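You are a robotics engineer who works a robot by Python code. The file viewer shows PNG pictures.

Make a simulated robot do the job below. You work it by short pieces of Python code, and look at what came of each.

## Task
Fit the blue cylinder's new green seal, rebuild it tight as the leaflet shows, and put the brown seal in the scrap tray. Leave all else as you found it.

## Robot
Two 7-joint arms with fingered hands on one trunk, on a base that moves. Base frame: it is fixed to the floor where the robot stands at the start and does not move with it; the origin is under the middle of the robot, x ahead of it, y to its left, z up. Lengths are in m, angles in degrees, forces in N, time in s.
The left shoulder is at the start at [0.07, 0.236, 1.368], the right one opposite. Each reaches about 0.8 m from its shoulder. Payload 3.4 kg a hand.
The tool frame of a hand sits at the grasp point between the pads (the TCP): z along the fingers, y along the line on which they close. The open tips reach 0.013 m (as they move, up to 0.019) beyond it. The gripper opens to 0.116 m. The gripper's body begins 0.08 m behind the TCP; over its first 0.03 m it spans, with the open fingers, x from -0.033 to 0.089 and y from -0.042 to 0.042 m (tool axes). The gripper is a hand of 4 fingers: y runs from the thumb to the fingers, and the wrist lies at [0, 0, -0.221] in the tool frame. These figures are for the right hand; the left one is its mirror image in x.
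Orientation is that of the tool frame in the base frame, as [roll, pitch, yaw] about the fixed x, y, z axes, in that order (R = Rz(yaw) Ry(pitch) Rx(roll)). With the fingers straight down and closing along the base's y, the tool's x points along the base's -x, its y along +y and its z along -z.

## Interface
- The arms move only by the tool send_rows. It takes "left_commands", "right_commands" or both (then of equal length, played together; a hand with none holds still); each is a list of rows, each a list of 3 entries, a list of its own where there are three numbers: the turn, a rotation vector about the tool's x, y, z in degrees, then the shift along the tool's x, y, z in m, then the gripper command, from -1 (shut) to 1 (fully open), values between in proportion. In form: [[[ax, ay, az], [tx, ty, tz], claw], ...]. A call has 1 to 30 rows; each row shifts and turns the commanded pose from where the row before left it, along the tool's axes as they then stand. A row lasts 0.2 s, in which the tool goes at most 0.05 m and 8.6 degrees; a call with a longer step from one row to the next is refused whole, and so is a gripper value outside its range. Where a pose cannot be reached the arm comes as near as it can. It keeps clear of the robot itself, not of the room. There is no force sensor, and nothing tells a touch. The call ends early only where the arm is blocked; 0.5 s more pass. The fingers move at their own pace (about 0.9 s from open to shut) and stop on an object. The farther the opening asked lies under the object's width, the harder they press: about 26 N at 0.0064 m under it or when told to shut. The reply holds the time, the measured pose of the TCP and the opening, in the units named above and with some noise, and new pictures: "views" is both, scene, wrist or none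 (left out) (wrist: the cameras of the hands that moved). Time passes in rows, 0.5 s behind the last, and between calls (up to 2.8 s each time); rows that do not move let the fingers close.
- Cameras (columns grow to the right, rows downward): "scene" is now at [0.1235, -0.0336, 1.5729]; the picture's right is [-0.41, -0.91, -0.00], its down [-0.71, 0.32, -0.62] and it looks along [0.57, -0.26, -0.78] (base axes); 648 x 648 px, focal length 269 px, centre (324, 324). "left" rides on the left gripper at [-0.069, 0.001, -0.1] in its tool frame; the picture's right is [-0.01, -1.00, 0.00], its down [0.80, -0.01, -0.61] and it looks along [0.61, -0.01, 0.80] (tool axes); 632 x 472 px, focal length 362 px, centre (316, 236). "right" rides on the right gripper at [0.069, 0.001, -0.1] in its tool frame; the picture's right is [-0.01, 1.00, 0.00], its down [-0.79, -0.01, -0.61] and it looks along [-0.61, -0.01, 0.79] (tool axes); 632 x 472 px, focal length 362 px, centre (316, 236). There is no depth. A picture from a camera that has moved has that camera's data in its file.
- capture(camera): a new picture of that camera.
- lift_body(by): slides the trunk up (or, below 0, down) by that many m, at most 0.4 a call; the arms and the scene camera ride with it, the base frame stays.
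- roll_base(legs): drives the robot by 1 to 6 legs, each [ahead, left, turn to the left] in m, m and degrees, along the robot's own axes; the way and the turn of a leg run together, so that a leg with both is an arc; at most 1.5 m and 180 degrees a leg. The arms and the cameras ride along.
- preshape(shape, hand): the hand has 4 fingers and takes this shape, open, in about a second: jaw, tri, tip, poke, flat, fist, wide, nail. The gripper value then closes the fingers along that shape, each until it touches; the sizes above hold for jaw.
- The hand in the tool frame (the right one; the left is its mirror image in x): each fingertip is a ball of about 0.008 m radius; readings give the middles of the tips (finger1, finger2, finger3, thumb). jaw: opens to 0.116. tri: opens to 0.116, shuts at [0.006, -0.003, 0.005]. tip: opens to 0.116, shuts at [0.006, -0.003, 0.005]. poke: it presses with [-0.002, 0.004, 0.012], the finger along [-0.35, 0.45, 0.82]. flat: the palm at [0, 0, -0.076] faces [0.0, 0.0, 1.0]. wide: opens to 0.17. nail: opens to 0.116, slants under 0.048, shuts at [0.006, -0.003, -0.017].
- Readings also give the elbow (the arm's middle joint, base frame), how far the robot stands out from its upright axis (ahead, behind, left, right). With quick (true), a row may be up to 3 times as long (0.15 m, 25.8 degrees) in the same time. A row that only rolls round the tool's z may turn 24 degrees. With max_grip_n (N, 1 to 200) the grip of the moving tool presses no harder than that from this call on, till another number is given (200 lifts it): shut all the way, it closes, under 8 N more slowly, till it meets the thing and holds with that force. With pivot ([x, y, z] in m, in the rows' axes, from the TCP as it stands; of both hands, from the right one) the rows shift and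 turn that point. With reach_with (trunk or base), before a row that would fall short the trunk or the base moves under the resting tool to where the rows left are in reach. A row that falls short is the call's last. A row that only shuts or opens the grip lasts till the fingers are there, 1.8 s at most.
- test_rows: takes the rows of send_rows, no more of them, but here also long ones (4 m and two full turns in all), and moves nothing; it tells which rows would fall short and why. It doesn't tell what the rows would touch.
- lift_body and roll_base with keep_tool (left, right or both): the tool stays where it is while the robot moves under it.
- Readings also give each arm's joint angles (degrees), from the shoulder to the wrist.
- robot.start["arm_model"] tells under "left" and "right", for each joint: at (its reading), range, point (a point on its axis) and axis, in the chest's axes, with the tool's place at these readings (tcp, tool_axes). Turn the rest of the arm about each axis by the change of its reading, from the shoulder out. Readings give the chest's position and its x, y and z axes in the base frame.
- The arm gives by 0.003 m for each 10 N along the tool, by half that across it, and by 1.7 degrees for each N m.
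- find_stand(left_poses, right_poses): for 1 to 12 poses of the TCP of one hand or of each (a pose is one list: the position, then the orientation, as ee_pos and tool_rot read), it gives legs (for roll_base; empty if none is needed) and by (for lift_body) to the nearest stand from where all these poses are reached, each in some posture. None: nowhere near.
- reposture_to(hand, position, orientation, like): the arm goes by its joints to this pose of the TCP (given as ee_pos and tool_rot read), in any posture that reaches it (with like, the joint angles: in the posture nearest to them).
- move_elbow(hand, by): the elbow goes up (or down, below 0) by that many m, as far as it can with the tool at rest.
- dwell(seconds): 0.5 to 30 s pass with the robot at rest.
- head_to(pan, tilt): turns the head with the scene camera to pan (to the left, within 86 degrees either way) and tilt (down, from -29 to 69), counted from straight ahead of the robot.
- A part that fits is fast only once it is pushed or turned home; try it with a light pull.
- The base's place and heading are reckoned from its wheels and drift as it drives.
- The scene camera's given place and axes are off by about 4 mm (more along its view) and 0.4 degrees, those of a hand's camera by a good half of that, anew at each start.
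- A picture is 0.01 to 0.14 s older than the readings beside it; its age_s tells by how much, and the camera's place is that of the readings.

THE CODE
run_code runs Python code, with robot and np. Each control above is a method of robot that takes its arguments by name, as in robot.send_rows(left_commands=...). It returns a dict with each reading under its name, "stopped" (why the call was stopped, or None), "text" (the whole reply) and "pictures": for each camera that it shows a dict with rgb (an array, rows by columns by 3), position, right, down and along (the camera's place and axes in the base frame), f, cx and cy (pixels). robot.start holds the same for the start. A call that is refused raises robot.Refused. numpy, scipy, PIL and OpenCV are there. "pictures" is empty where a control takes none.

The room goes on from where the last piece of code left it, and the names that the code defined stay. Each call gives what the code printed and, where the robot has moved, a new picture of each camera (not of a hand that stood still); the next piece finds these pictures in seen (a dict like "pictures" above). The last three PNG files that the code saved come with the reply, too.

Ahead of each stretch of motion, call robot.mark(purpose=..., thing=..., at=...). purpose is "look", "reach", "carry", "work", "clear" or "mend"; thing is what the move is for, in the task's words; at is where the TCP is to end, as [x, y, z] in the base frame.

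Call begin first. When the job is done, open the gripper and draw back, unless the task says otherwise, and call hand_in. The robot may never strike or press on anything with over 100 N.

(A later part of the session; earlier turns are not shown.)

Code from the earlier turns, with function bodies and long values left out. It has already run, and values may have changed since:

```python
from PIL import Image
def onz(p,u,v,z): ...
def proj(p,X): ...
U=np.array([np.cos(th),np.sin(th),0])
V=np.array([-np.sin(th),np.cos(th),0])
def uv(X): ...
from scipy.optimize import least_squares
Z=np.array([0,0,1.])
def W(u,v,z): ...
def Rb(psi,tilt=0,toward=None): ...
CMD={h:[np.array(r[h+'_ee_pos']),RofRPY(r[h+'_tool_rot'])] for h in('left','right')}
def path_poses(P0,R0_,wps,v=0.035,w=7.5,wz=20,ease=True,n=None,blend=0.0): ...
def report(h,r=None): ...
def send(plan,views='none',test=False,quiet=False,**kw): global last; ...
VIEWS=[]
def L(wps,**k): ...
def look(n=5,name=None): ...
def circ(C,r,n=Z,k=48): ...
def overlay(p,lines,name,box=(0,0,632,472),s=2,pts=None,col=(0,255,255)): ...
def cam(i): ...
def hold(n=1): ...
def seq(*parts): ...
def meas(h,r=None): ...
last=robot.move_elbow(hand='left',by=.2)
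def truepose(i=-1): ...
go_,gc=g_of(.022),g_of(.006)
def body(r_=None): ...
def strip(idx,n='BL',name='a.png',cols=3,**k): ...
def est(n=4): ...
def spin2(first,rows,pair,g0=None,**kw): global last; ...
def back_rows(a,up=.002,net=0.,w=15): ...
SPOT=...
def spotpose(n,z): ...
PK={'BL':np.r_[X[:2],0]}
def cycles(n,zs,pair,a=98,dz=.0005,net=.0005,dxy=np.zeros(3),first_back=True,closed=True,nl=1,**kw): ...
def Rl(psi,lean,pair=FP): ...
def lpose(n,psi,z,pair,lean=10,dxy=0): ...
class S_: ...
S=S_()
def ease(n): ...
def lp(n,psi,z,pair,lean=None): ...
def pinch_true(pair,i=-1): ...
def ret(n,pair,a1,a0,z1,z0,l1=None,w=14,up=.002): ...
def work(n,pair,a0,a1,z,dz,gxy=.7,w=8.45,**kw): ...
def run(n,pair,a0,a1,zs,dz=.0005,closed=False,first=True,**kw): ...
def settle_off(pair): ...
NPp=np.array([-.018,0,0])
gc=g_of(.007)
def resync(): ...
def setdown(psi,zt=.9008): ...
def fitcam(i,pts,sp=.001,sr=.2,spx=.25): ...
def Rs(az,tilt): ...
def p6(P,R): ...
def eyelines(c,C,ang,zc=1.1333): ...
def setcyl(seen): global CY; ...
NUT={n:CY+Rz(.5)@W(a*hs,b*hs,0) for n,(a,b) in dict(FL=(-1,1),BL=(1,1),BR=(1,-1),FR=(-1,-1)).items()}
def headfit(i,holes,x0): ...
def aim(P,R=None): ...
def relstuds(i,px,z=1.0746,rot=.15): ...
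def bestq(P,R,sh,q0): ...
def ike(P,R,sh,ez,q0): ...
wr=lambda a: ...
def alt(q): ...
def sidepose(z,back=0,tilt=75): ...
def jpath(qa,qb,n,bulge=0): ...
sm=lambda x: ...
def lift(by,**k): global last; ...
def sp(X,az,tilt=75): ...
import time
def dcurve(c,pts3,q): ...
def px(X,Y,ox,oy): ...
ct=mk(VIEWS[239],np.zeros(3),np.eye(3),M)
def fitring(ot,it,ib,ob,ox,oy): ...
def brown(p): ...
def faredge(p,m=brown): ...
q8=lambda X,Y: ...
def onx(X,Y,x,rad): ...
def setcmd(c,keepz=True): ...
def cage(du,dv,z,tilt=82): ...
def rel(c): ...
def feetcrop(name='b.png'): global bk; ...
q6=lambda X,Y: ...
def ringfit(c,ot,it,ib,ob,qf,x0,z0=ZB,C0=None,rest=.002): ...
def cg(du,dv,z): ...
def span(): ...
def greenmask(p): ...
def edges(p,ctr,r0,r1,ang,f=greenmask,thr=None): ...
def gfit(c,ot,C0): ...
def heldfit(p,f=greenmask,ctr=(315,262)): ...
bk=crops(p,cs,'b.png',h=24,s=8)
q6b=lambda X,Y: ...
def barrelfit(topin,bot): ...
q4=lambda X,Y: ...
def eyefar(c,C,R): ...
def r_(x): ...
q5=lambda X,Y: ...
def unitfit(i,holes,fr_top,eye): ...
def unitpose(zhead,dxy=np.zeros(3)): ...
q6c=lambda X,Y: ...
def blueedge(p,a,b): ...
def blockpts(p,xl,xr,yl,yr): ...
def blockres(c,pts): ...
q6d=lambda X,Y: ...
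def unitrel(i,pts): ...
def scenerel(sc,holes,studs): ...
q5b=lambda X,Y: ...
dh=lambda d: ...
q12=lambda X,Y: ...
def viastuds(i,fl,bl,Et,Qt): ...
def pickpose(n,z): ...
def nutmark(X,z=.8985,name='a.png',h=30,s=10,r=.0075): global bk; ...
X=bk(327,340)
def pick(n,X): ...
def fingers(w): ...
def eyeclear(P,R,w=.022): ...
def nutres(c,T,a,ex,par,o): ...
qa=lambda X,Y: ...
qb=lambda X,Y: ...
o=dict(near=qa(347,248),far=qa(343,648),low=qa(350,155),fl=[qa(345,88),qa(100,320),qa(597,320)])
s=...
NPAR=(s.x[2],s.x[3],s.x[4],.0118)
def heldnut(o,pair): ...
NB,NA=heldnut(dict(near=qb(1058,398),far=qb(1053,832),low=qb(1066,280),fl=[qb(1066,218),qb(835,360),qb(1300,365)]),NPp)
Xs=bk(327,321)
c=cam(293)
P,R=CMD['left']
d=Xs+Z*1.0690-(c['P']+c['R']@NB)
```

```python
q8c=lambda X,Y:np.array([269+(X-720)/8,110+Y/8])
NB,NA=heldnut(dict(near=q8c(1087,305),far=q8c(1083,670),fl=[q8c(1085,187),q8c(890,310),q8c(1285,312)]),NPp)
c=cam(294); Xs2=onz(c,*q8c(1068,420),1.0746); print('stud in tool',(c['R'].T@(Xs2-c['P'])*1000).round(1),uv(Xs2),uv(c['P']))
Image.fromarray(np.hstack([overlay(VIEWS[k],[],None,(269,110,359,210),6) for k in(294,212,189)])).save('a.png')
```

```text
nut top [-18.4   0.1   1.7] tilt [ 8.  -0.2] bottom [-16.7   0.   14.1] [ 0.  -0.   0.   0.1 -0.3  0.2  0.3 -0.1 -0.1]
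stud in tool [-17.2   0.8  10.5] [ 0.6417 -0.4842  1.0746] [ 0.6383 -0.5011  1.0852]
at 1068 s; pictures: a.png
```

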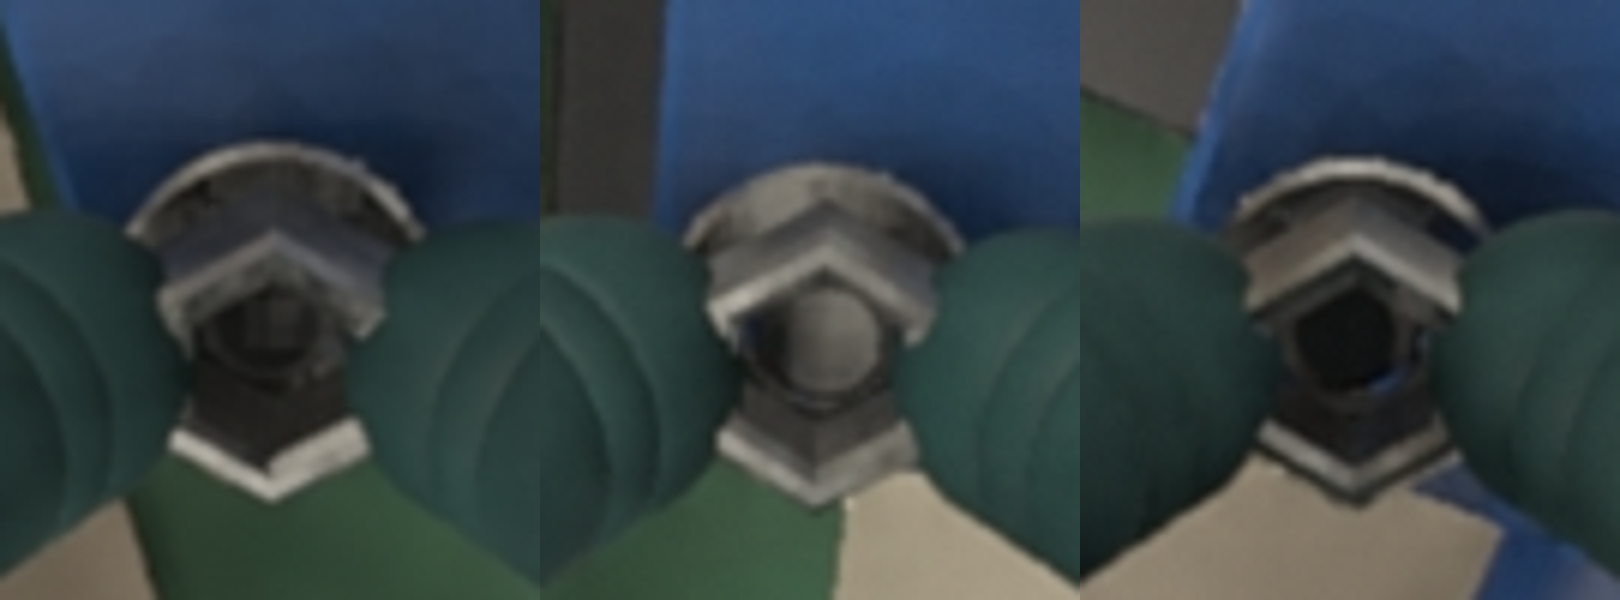

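```python
S.lean=11; N0=NUT['FR'].copy(); NUT['FR']=Xs2*[1,1,0]; Pc,Rc=CMD['left']; S.off=Pc+Rc@(NPp+[0,0,.005])-(c['P']+c['R']@(NPp+[0,0,.005])); print(uv(S.off)*1000)
def firststroke(n,pair,a0,a1,z0,z1,l0=0):
    k=int(np.ceil(abs(a1-a0)/8+.76)); s=ease(k)
    ps=[lp(n,a0,z0,pair,l0+(S.lean-l0)*.35),lp(n,a0-2,z0-.0003,pair,l0+(S.lean-l0)*.7)]+[lp(n,a0-2+(a1-a0+2)*x,z0+(z1-z0)*min(1,.2+x*1.2),pair,min(S.lean,l0+(S.lean-l0)*(.7+x))) for x in s]
    robot.mark(purpose='work',thing='flange nut',at=[float(x) for x in ps[-1][0]])
    send(seq((ps,gc)),quiet=True); body(); look(2); S.z=z1; print(uv(pinch_true(pair)),last['left_fingertips'])
firststroke('FR',NPp,76,-19,1.0852,1.0832); NUT['FR']=(N0+NUT['FR'])/2
overlay(VIEWS[-1],[],'a.png',(269,110,359,210),8)
```

```text
[-0.5599  0.345  -0.1806]
1072.0 err [ 2.2  0.8 -0.3] chest [ 0.1189 -0.6518  1.3672] [-0.0331, -0.6636, -24.9] tilt [ 2.8 -0.6]
view 295
[ 0.6429 -0.4838  1.0827] [[-0.0188, 0.0116, 0.0049], [0.0188, 0.0059, 0.0016], [0.0188, -0.0061, 0.0014], [-0.0179, -0.0119, 0.004]]
at 1072 s; pictures: scene, left, a.png
```

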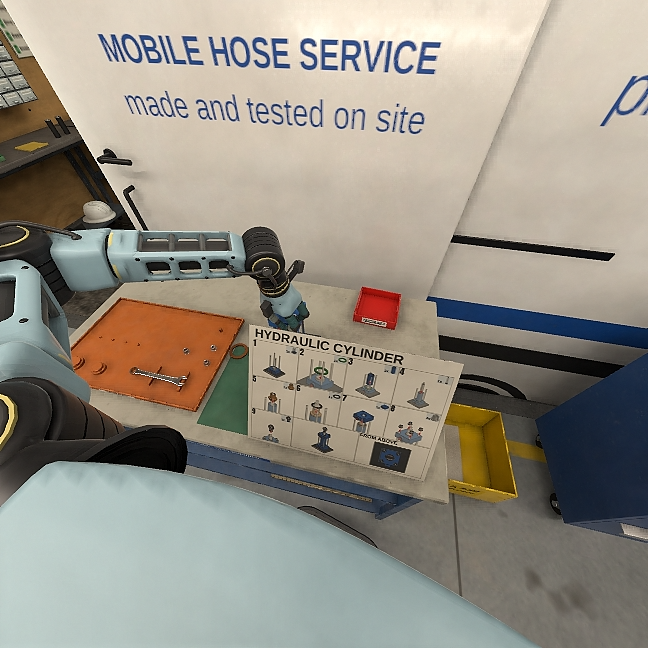

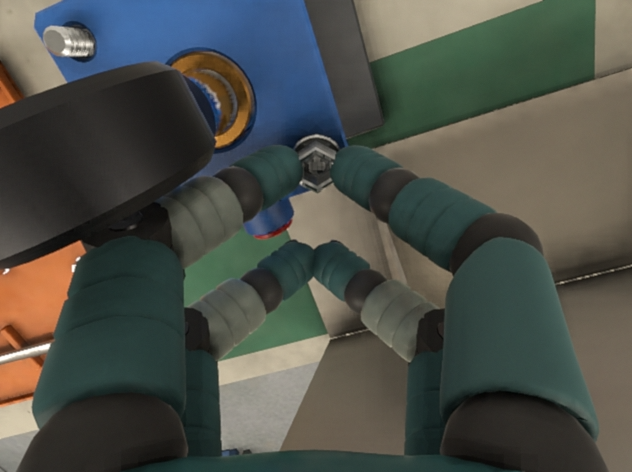

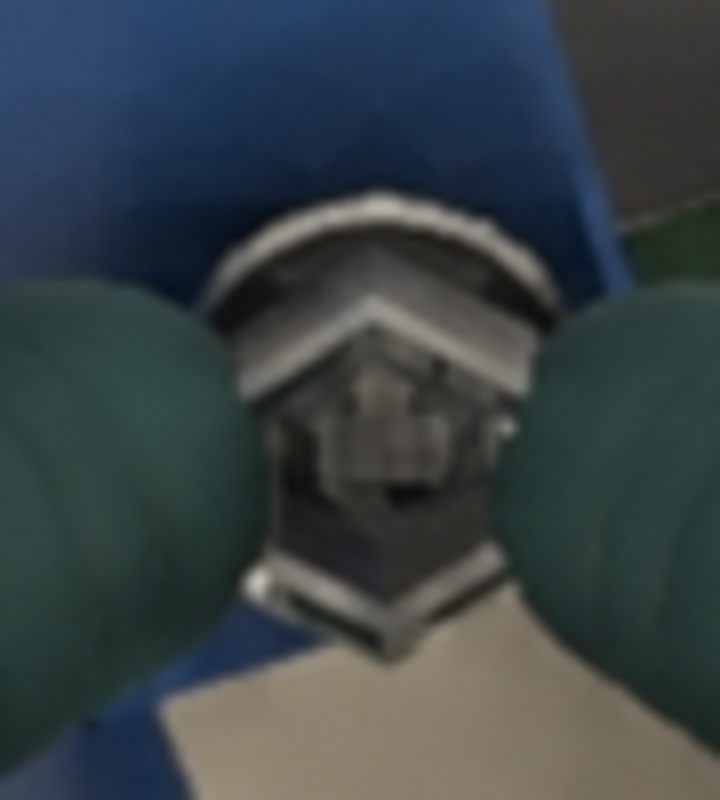

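```python
t0=time.time()
io,ic=run('FR',NPp,101,-19,[1.0828-.0004*k for k in range(5)],first=False,dz=-.0006); strip(io+ic,'FR',h=32,z=1.078,cols=3,s=8); print(time.time()-t0)
```

```text
view 296
  t 1080.0 off [-0.6  0.4  0.6] gap 7.8 mid 0.0 tilt [ 2.3 -0.6] chest 1.3664
view 297
  t 1088.1 off [-2.2  0.2  0.7] gap 6.7 mid -0.4 tilt [ 3.2 -0.3] chest 1.3694
view 298
  t 1096.1 off [-1.7  0.6  0. ] gap 7.6 mid -0.1 tilt [ 2.1 -0.9] chest 1.3664
view 299
  t 1104.1 off [-2.1  0.1  0.4] gap 8.1 mid -0.1 tilt [ 1.9 -0.3] chest 1.3679
view 300
  t 1112.0 off [-3.  -0.3  0. ] gap 8.4 mid 0.5 tilt [ 1.8 -0.5] chest 1.3691
view 301
79.64729142189026
at 1112 s; pictures: scene, left, a.png
```

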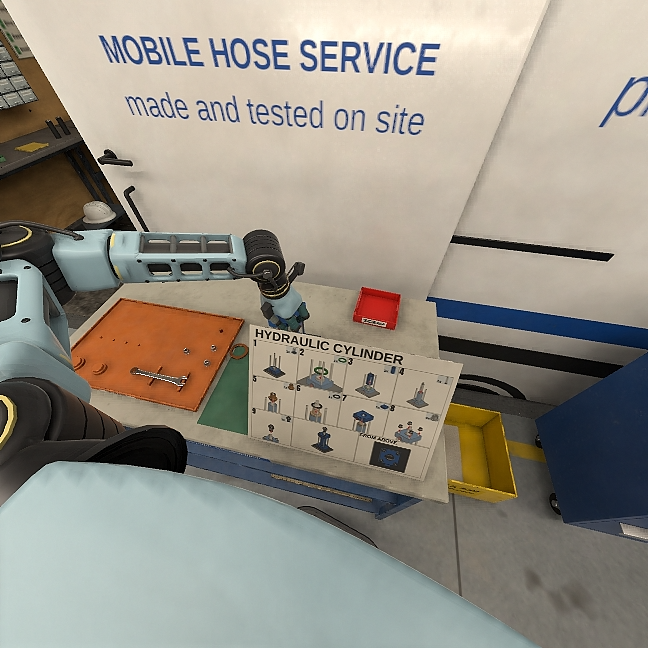

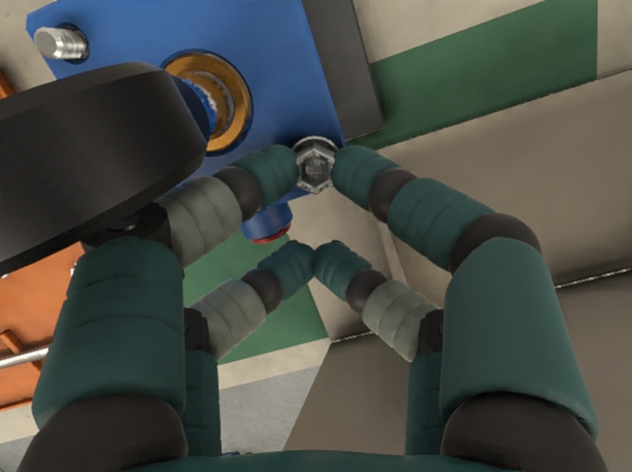

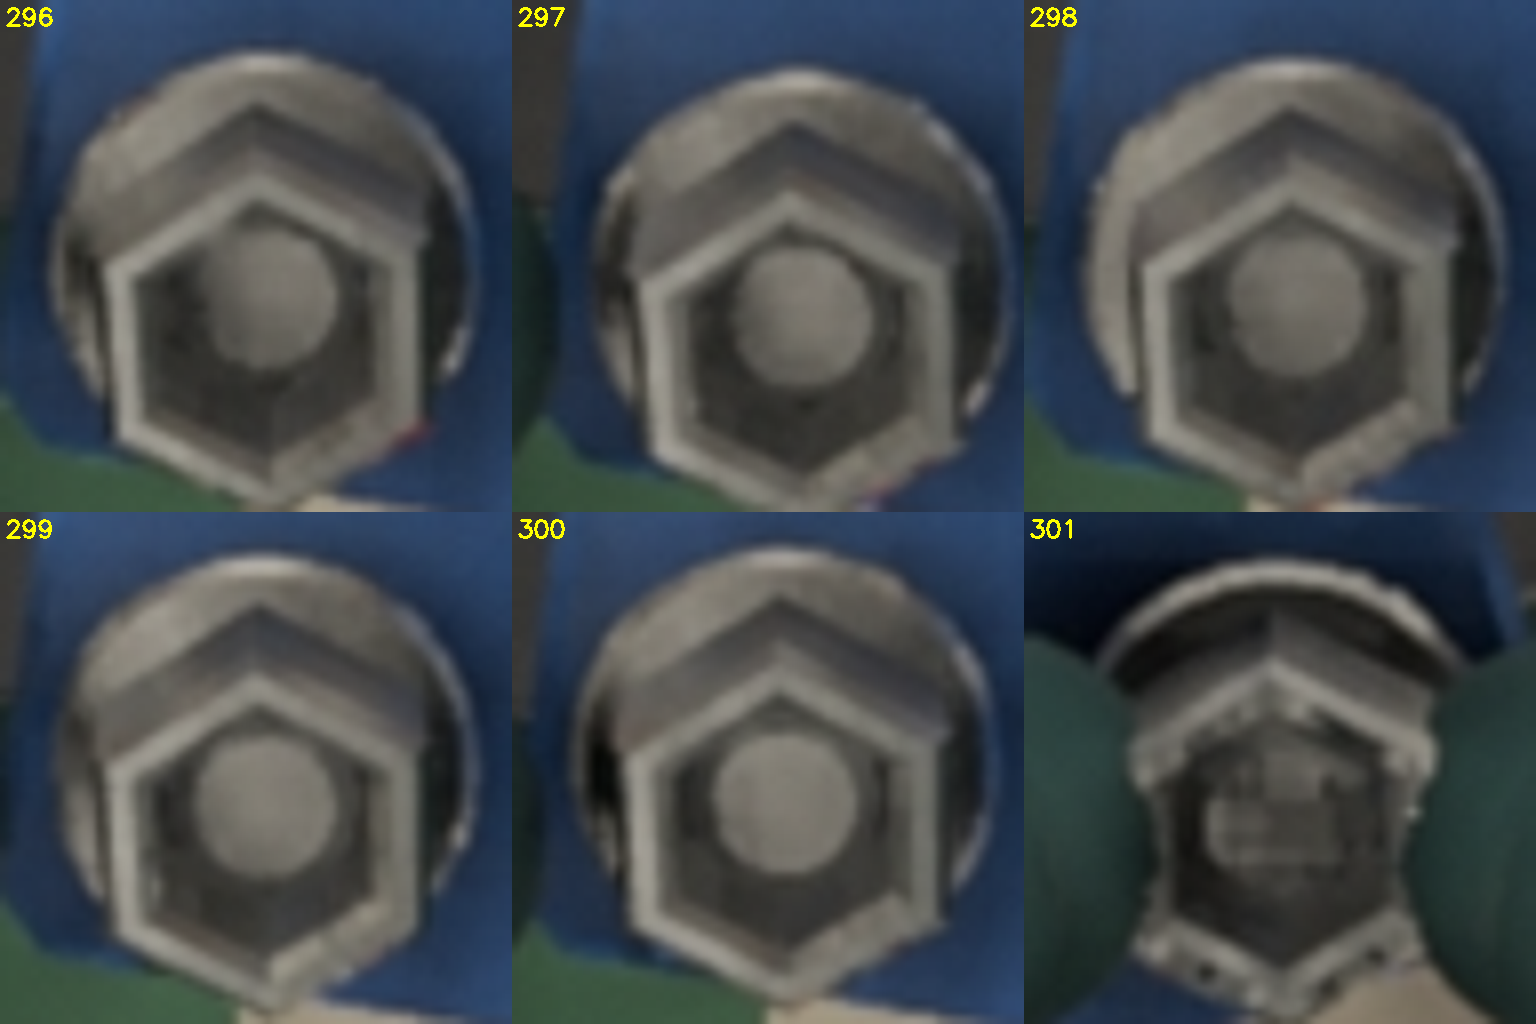

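```python
t0=time.time()
io,ic=run('FR',NPp,101,-19,[max(1.0790,1.0808-.0004*k) for k in range(8)],first=False,dz=-.0003); strip(io+ic,'FR',h=32,z=1.078,cols=3,s=7); print(time.time()-t0)
```

```text
view 302
  t 1119.8 off [-3.4  0.9  0.1] gap 8.6 mid 0.0 tilt [ 1.9 -0.8] chest 1.3645
view 303
  t 1127.7 off [-3.3  1.3  1.3] gap 7.9 mid -0.3 tilt [ 2.4 -0.8] chest 1.3653
view 304
  t 1135.6 off [-4.1  1.   1.8] gap 10.6 mid -0.1 tilt [ 2.6 -0.9] chest 1.3705
view 305
  t 1143.2 off [-4.2  0.9  2.4] gap 6.2 mid 0.5 tilt [ 2.2 -0.4] chest 1.3693
view 306
  t 1151.0 off [-4.8  1.6  2.6] gap 7.6 mid -0.3 tilt [ 2.  -0.5] chest 1.3661
view 307
  t 1159.1 off [-5.2  0.3  3. ] gap 8.9 mid -0.2 tilt [1.8 0.1] chest 1.3672
view 308
  t 1167.2 off [-5.8  0.9  4.2] gap 3.8 mid -0.3 tilt [ 2.6 -0.4] chest 1.3679
view 309
CHECK
128.7293872833252
at 1167 s; pictures: scene, a.png
```

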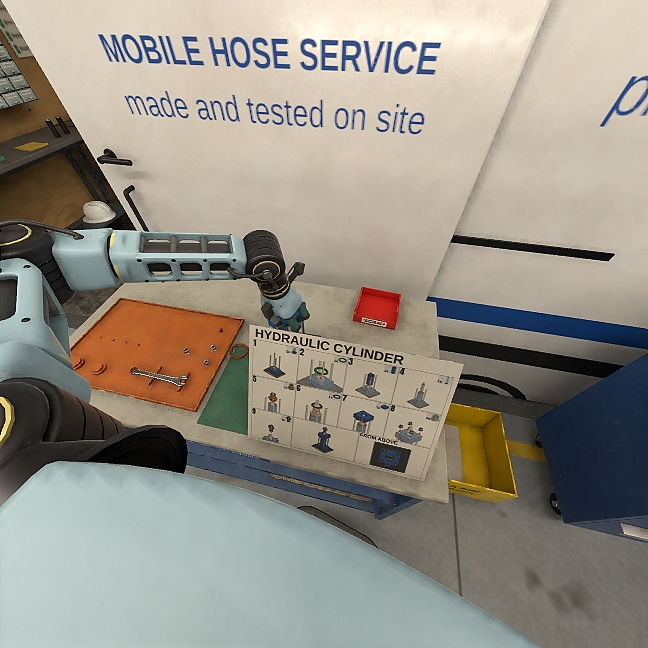

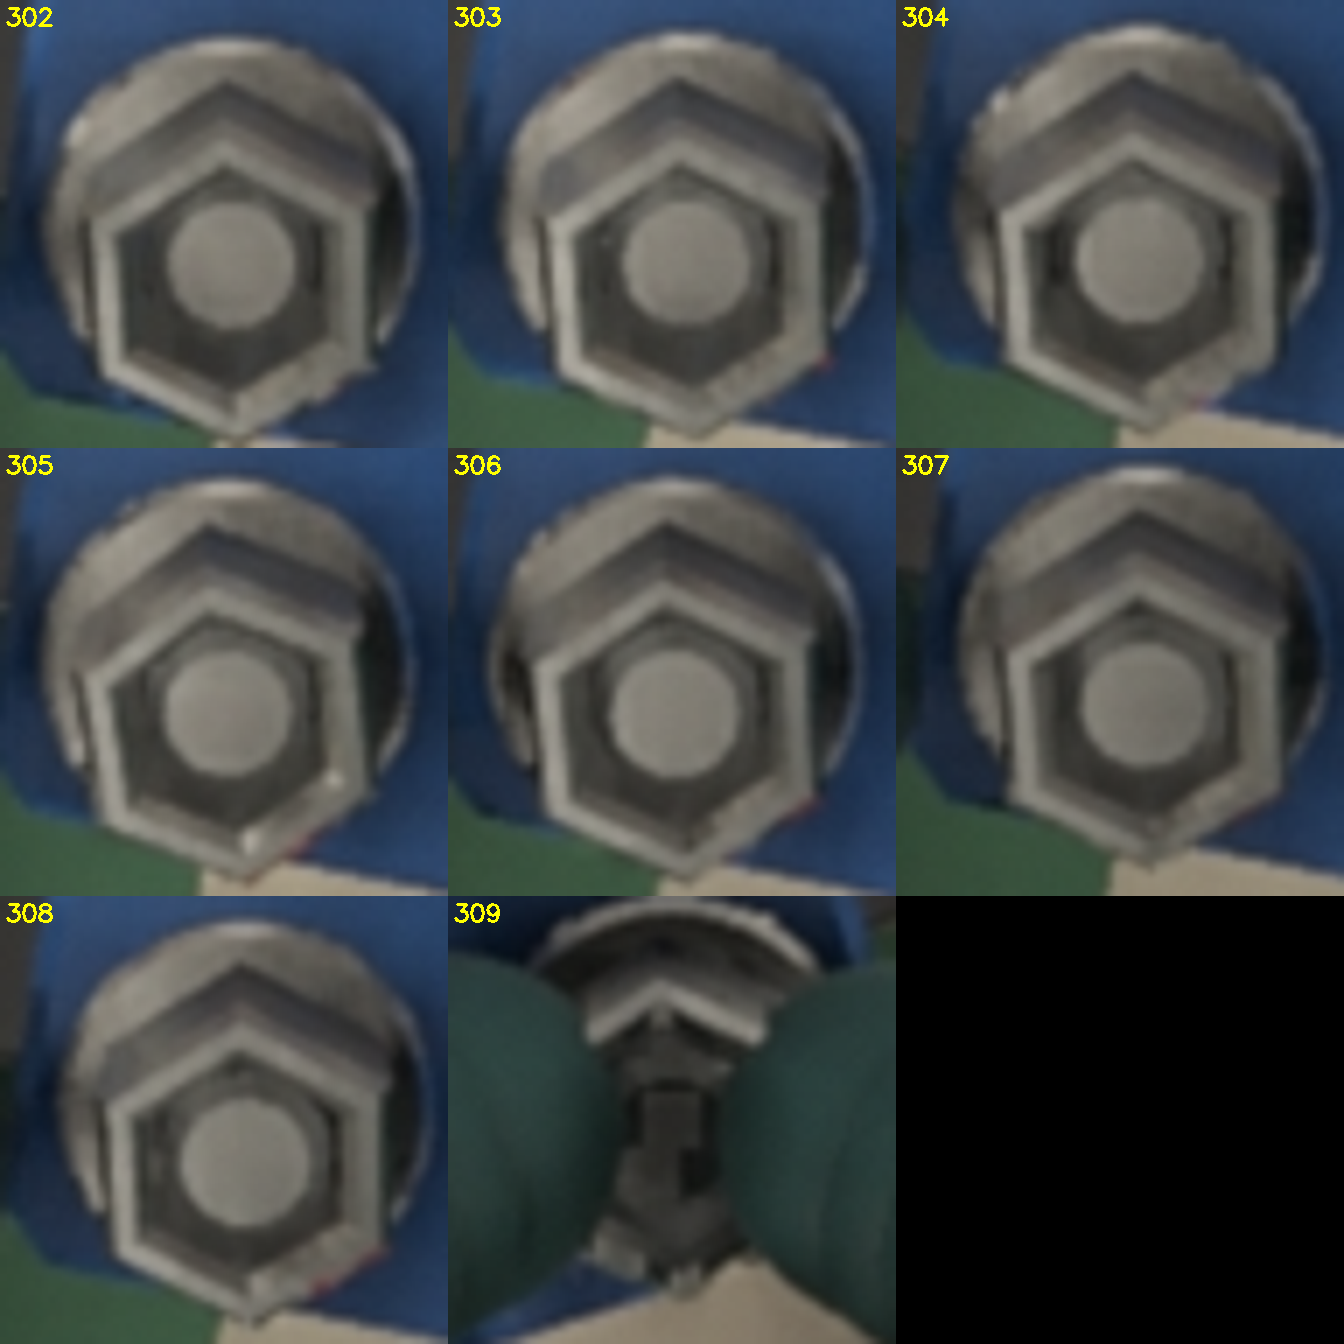

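```python
print([uv(pinch_true(NPp,i)).round(4).tolist() for i in(306,307,308,309)])
io,ic=run('FR',NPp,101,-19,[1.0787,1.0786],first=False,dz=-.0003,closed=True); strip([io[0],ic[0]]+io[1:]+ic[1:],'FR',h=32,z=1.077,cols=4,s=7); print([uv(pinch_true(NPp,i)).round(4).tolist() for i in io+ic])
```

```text
[[0.6434, -0.4855, 1.0799], [0.643, -0.4827, 1.0794], [0.6433, -0.4854, 1.0786], [0.6442, -0.484, 1.0788]]
view 310
  t 1174.9 off [-6.3  1.6  5.9] gap -1.8 mid -0.5 tilt [ 2.7 -1.6] chest 1.3669
view 311
CHECK
[[0.6433, -0.4857, 1.0778], [0.6471, -0.4867, 1.0833]]
at 1175 s; pictures: scene, left, a.png
```

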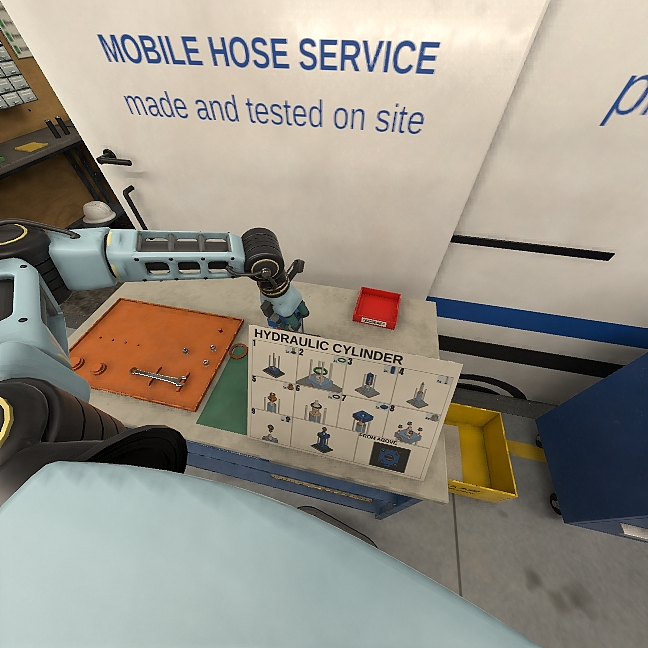

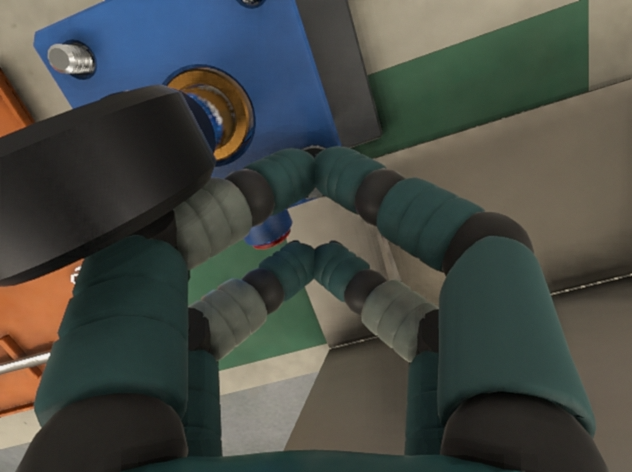

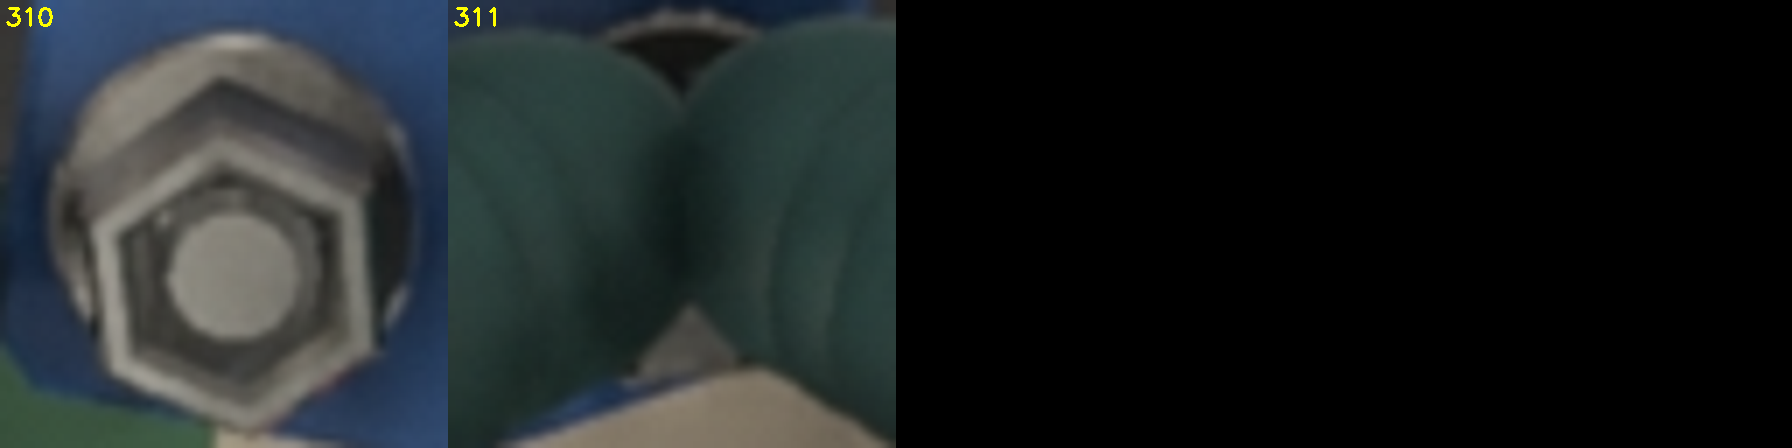

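```python
def work(n,pair,a0,a1,z,dz,gxy=.6,w=8.45,**kw):
    "centre, pinch and turn from a0 to a1"
    Pc,Rc=CMD['left']; cmdp=Pc+Rc@(pair+np.array([0,0,.005]))+Z*.005
    o=cmdp-pinch_true(pair); S.off=S.off+gxy*(o-S.off)
    k=int(np.ceil(abs(a1-a0)/w+.76)); p0=lp(n,a0,z,pair)
    send(seq(([p0],go_),([p0],gc),([lp(n,a0+(a1-a0)*x,z+dz*x,pair) for x in ease(k)],gc)),quiet=True,**kw)
    tl_=np.array(last['chest axes'])[2,:2]*1000; ft=np.array(last['left_fingertips']); j=[1,2] if pair[0]>0 else [0,3]; gap=ft[j[0],1]-ft[j[1],1]-.016
    Pm,Rm=meas('left'); e=Pm+Rm@(pair+np.array([0,0,.005]))+Z*.005-NUT[n]
    print('  t',last['time_s'],'off',(uv(S.off)*1000).round(1),'end',(uv(e)*1000).round(1),'gap',round(gap*1000,1),'mid',round((ft[j[0],1]+ft[j[1],1])*500,1),'tilt',tl_.round(1))
    return not(last['stopped'] or np.abs(tl_-[2.8,-1]).max()>3 or gap<.003)
S.off=S.off-Z*.0012
ret('FR',NPp,-19,101,1.0784,1.0795); look(3); body(); print(uv(pinch_true(NPp))); strip([310,312],'FR',h=32,z=1.077,cols=2,s=9); report('left')
```

```text
view 312
1178.5 err [ 7.6 -2.5 -5.9] chest [ 0.1178 -0.6532  1.3724] [-0.0331, -0.6636, -24.9] tilt [ 2.7 -1.1]
[ 0.6424 -0.4841  1.0774]
left uvz [ 0.6473 -0.5037  1.0748] err mm [ 7.6 -2.5 -5.9] rot err [-0.4  -0.19  0.39] w 0.0209 q [86.7, 47.3, -98.9, 93.5, -96.9, 88.8, 71.0] chest z 1.3724
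at 1179 s; pictures: scene, left, a.png
```

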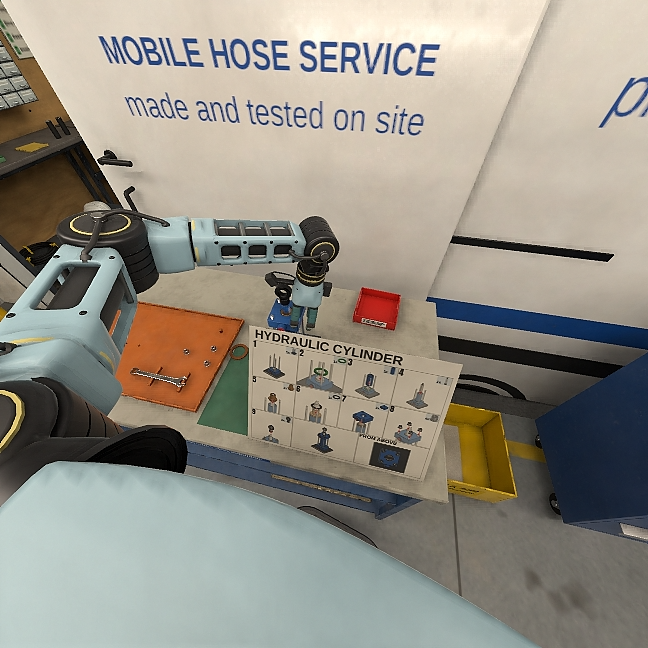

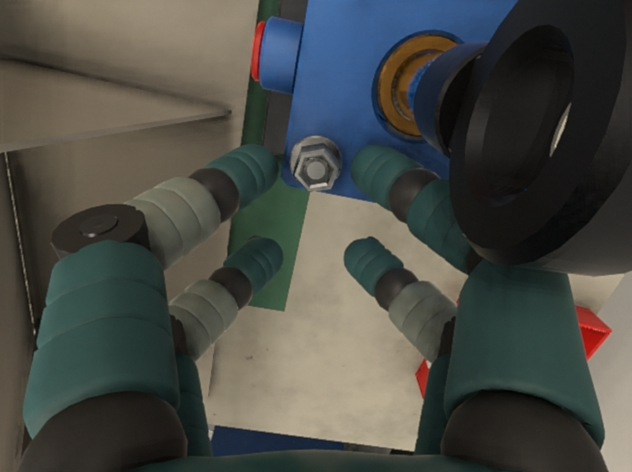

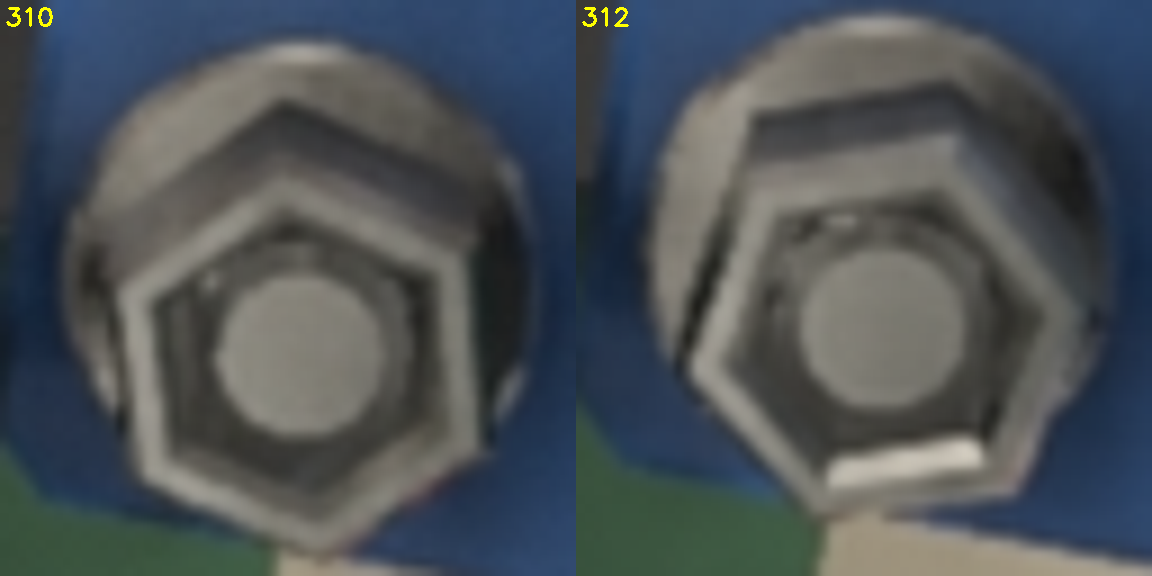

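```python
resync(); L([lp('FR',82,1.0786,NPp)],n=3,quiet=True); look(2); print(uv(pinch_true(NPp)))
io,ic=run('FR',NPp,82,-19,[1.0785],dz=-.0003,max_grip_n=10); strip(io+ic,'FR',h=32,z=1.077,cols=2,s=9)
```

```text
resync [ 6.3 -1.2 -6.8] [-0.21 -0.15  0.34]
view 313
[ 0.6431 -0.4843  1.0808]
  t 1183.7 off [-0.4 -0.1 -1.3] end [   0.9   -1.1 1077.7] gap 7.7 mid -0.3 tilt [ 2.9 -1.5]
view 314
at 1184 s; pictures: scene, left, a.png
```

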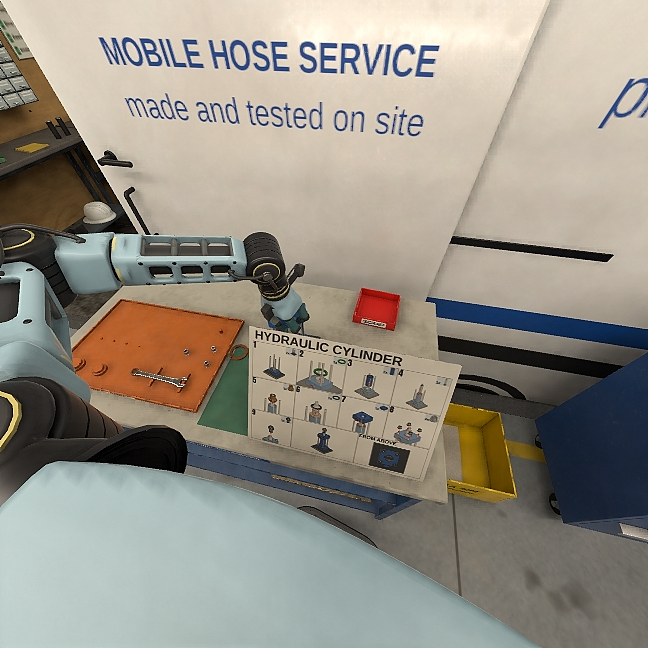

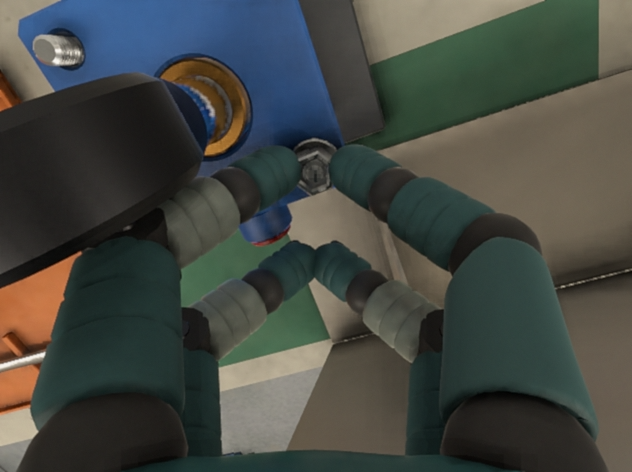

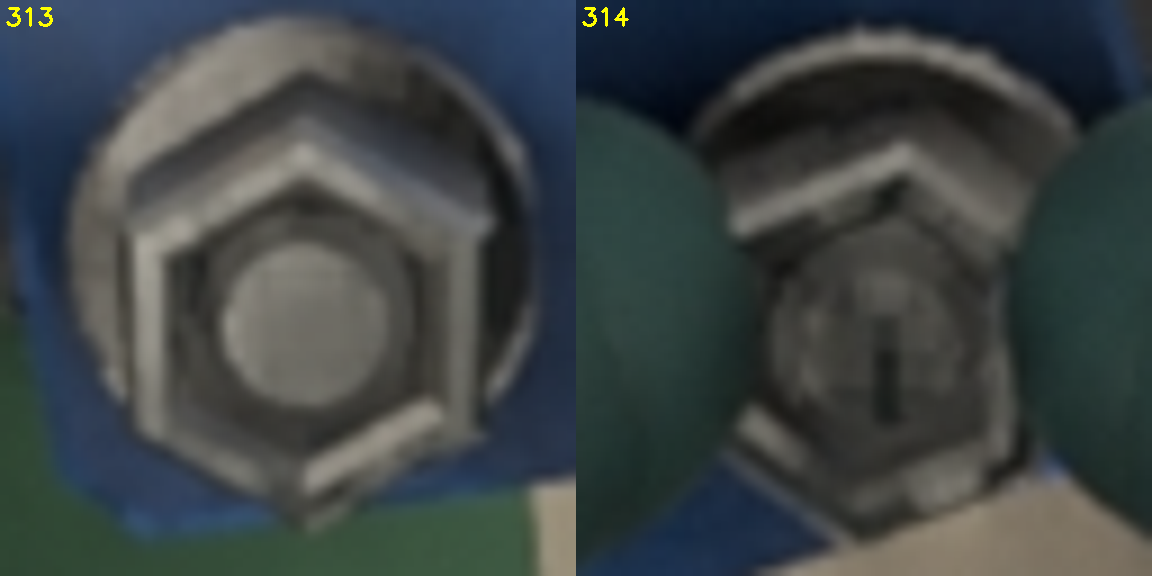

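```python
io,ic=run('FR',NPp,99,-19,[1.0784],dz=-.0003,first=False); strip(io+ic,'FR',h=32,z=1.077,cols=2,s=9); print(last['left_fingertips'])
```

```text
view 315
  t 1191.8 off [-0.  -0.3 -1.4] end [   3.6    0.4 1076.9] gap 8.4 mid 0.2 tilt [ 2.8 -1. ]
view 316
[[-0.0193, 0.0124, 0.0039], [0.019, 0.0063, 0.002], [0.019, -0.0054, 0.0015], [-0.0185, -0.012, 0.0033]]
at 1192 s; pictures: scene, a.png
```

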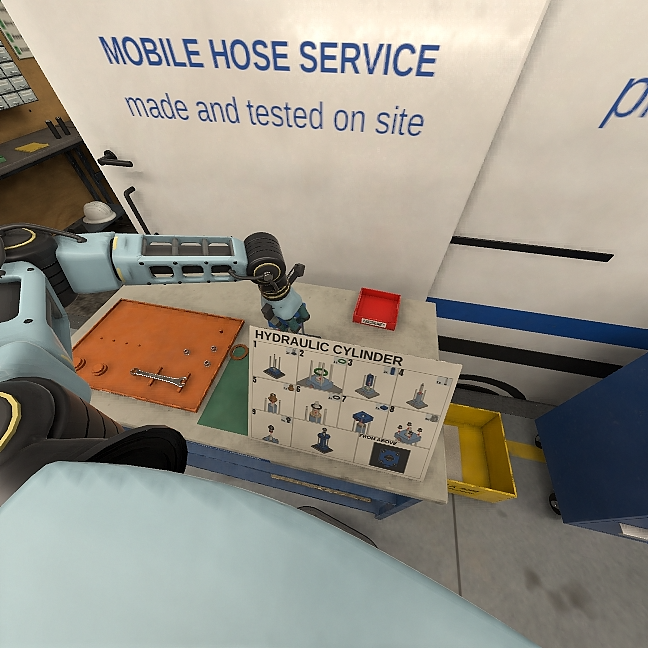

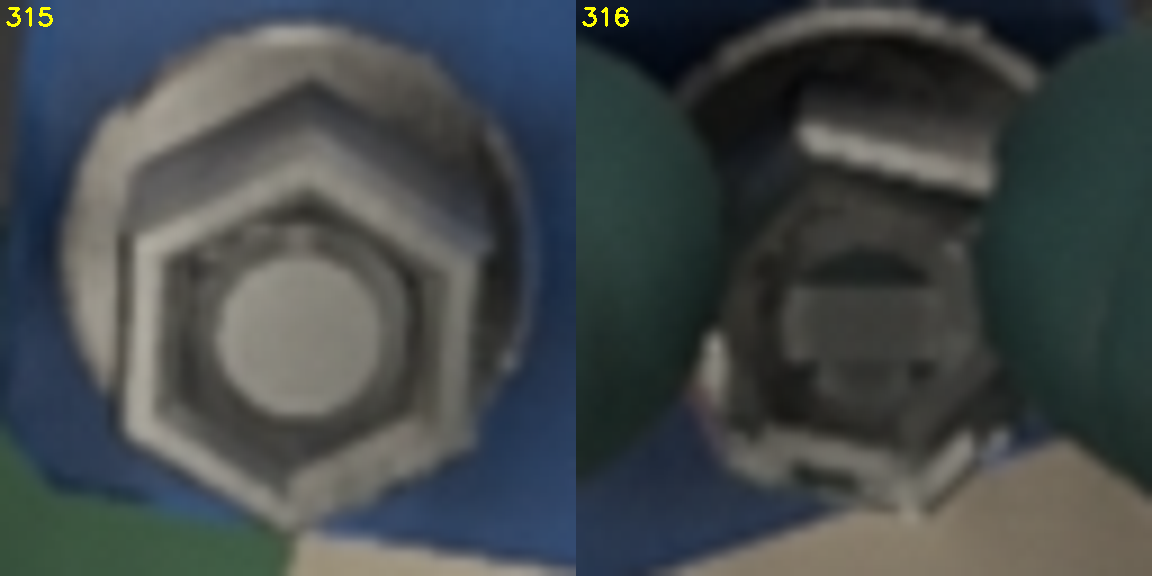

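```python
HEX={'FR':-2}
P,R=CMD['left']; S.off=np.zeros(3); T1=pickpose('FL',.914); a=lp('FR',-10,1.094,NPp); b=lp('FR',8,1.108,NPp); b=(b[0]-U*.008+V*.01,b[1])
robot.mark(purpose='reach',thing='flange nut',at=[float(x) for x in pickpose('FL',.9008)[0]])
way=path_poses(P,R,[a,b,(W(.612,-.38,1.112),Rl(10,6,NPp)),(W(.60,-.28,1.07),Rl(16,3,NPp)),(T1[0]+Z*.05,T1[1]),T1],v=.04,blend=.6); print([eyeclear(*q) for q in way])
send(seq((hold(1),go_),(way,go_))); p=look(3); nutmark(PK['FL'])
```

```text
[3.5, 7.3, 12.0, 17.0, 18.0, 19.7, 27.8, 54.3, 88.9, 124.9, 160.7, 195.1, 225.3, 249.6, 255.0, 255.0]
left uvz [ 0.5808 -0.1503  0.9142] err mm [ 2.  -0.1  0.2] rot err [ 0.31 -0.04  0.03] w 0.0211 q [72.9, 80.4, -118.1, 70.0, -74.9, 47.0, -69.9] chest z 1.3724 
view 317
at 1197 s; pictures: scene, left, a.png
```

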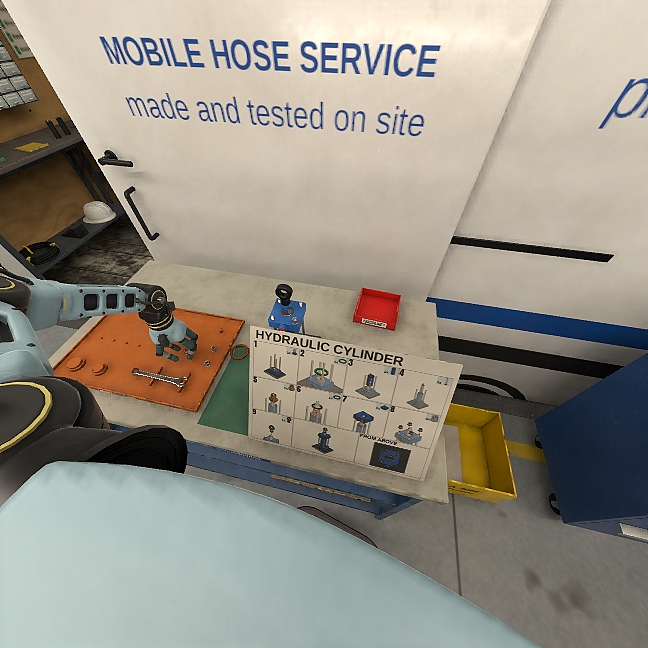

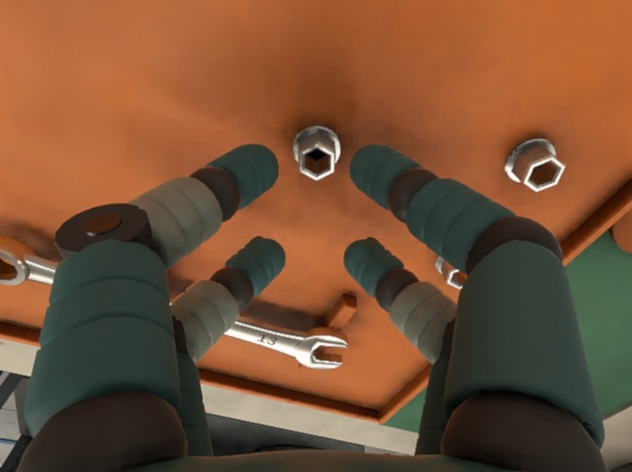

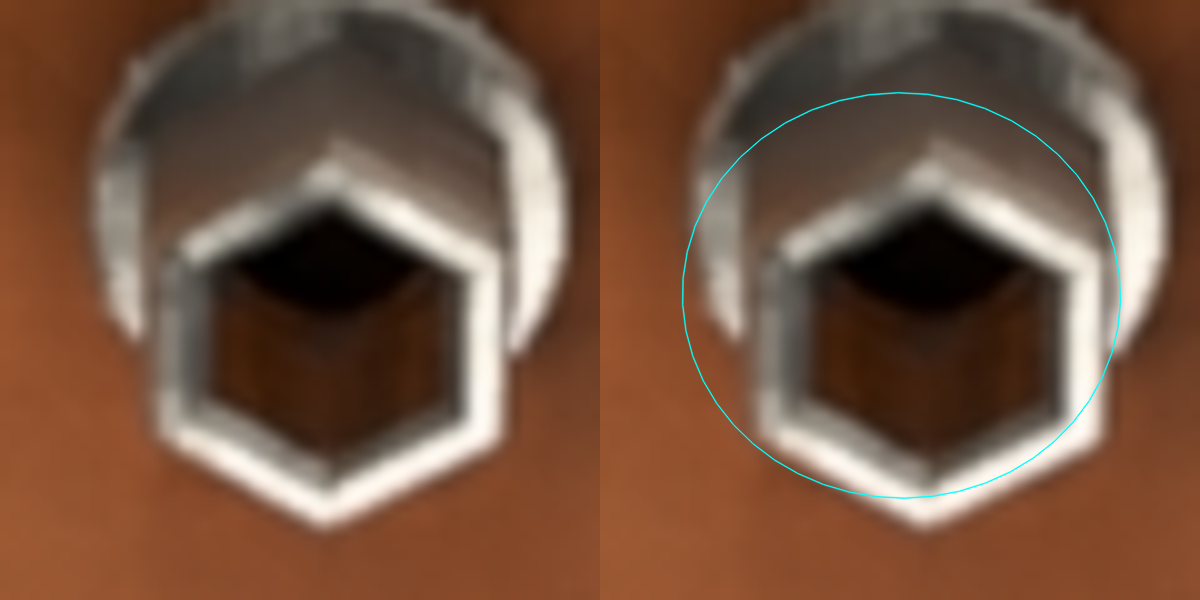

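```python
def pick(n,X):
    _,ps,pair=SPOT[n]; P,R=CMD['left']; Pt,Rt=truepose(); Pg=P+(X+Z*.9004-Rt@pair-Pt)
    robot.mark(purpose='work',thing='flange nut',at=[float(x) for x in Pg])
    send(seq((path_poses(P,R,[(Pg+Z*.005,R),(Pg,R)],n=3),go_),([(Pg,R)],gc),([(Pg+Z*z,R) for z in(.003,.010,.022)],gc)),max_grip_n=10); look(1); print(last['left_fingertips'])
    ft=np.array(last['left_fingertips']); j=[1,2] if pair[0]>0 else [0,3]; return ft[j[0],1]-ft[j[1],1]-.016>.004
def hoverpic(n,pair):
    global hb
    i=len(VIEWS)-1; VIEWS[i]['load']=20; c=cam(i); q=proj(ct,pair+[0,0,.002]); x0,y0=int(q[0])-40,int(q[1])-(75 if pair[0]<0 else 100); s=10 if pair[0]<0 else 8
    overlay(VIEWS[i],[proj(c,circ(NUT[n]+Z*1.0746,.003))],'a.png',(x0,y0,x0+80,int(q[1])+28),s); hb=lambda X,Y:np.array([x0+X/s,y0+Y/s])
if pick('FL',bk(328,335)):
    P,R=CMD['left']; T1=lpose('FL',-1,1.114,NPp,0)
    robot.mark(purpose='carry',thing='flange nut',at=[float(x) for x in lpose('FL',-1,1.084,NPp,0)[0]])
    way=path_poses(P,R,[(P+Z*.05,R),(T1[0]+V*.075+Z*.005-U*.008,Rb(4)),T1],v=.04,blend=.7)
    print([eyeclear(*q,.012) for q in way]); send(seq((way,gc))); p=look(3); hoverpic('FL',NPp)
```

```text
left uvz [ 0.5763 -0.1526  0.9238] err mm [-0.1 -0.6  1.6] rot err [ 0.33 -0.14  0.03] w 0.0104 q [74.0, 82.8, -117.1, 73.6, -78.1, 48.2, -67.6] chest z 1.3724 
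view 318
[[-0.0198, 0.0124, 0.0034], [0.0186, 0.0059, 0.0012], [0.019, -0.0064, 0.0005], [-0.0193, -0.0111, 0.0038]]
[256.7, 250.1, 223.2, 190.7, 155.9, 119.0, 84.3, 54.0, 25.8, 11.5, 10.2]
left uvz [ 0.6264 -0.4245  1.1153] err mm [1.9 1.4 1.3] rot err [0.14 0.17 0.13] w 0.0101 q [94.5, 70.5, -101.0, 106.3, -90.4, 83.1, -42.6] chest z 1.3718 
view 319
at 1203 s; pictures: scene, left, a.png
```

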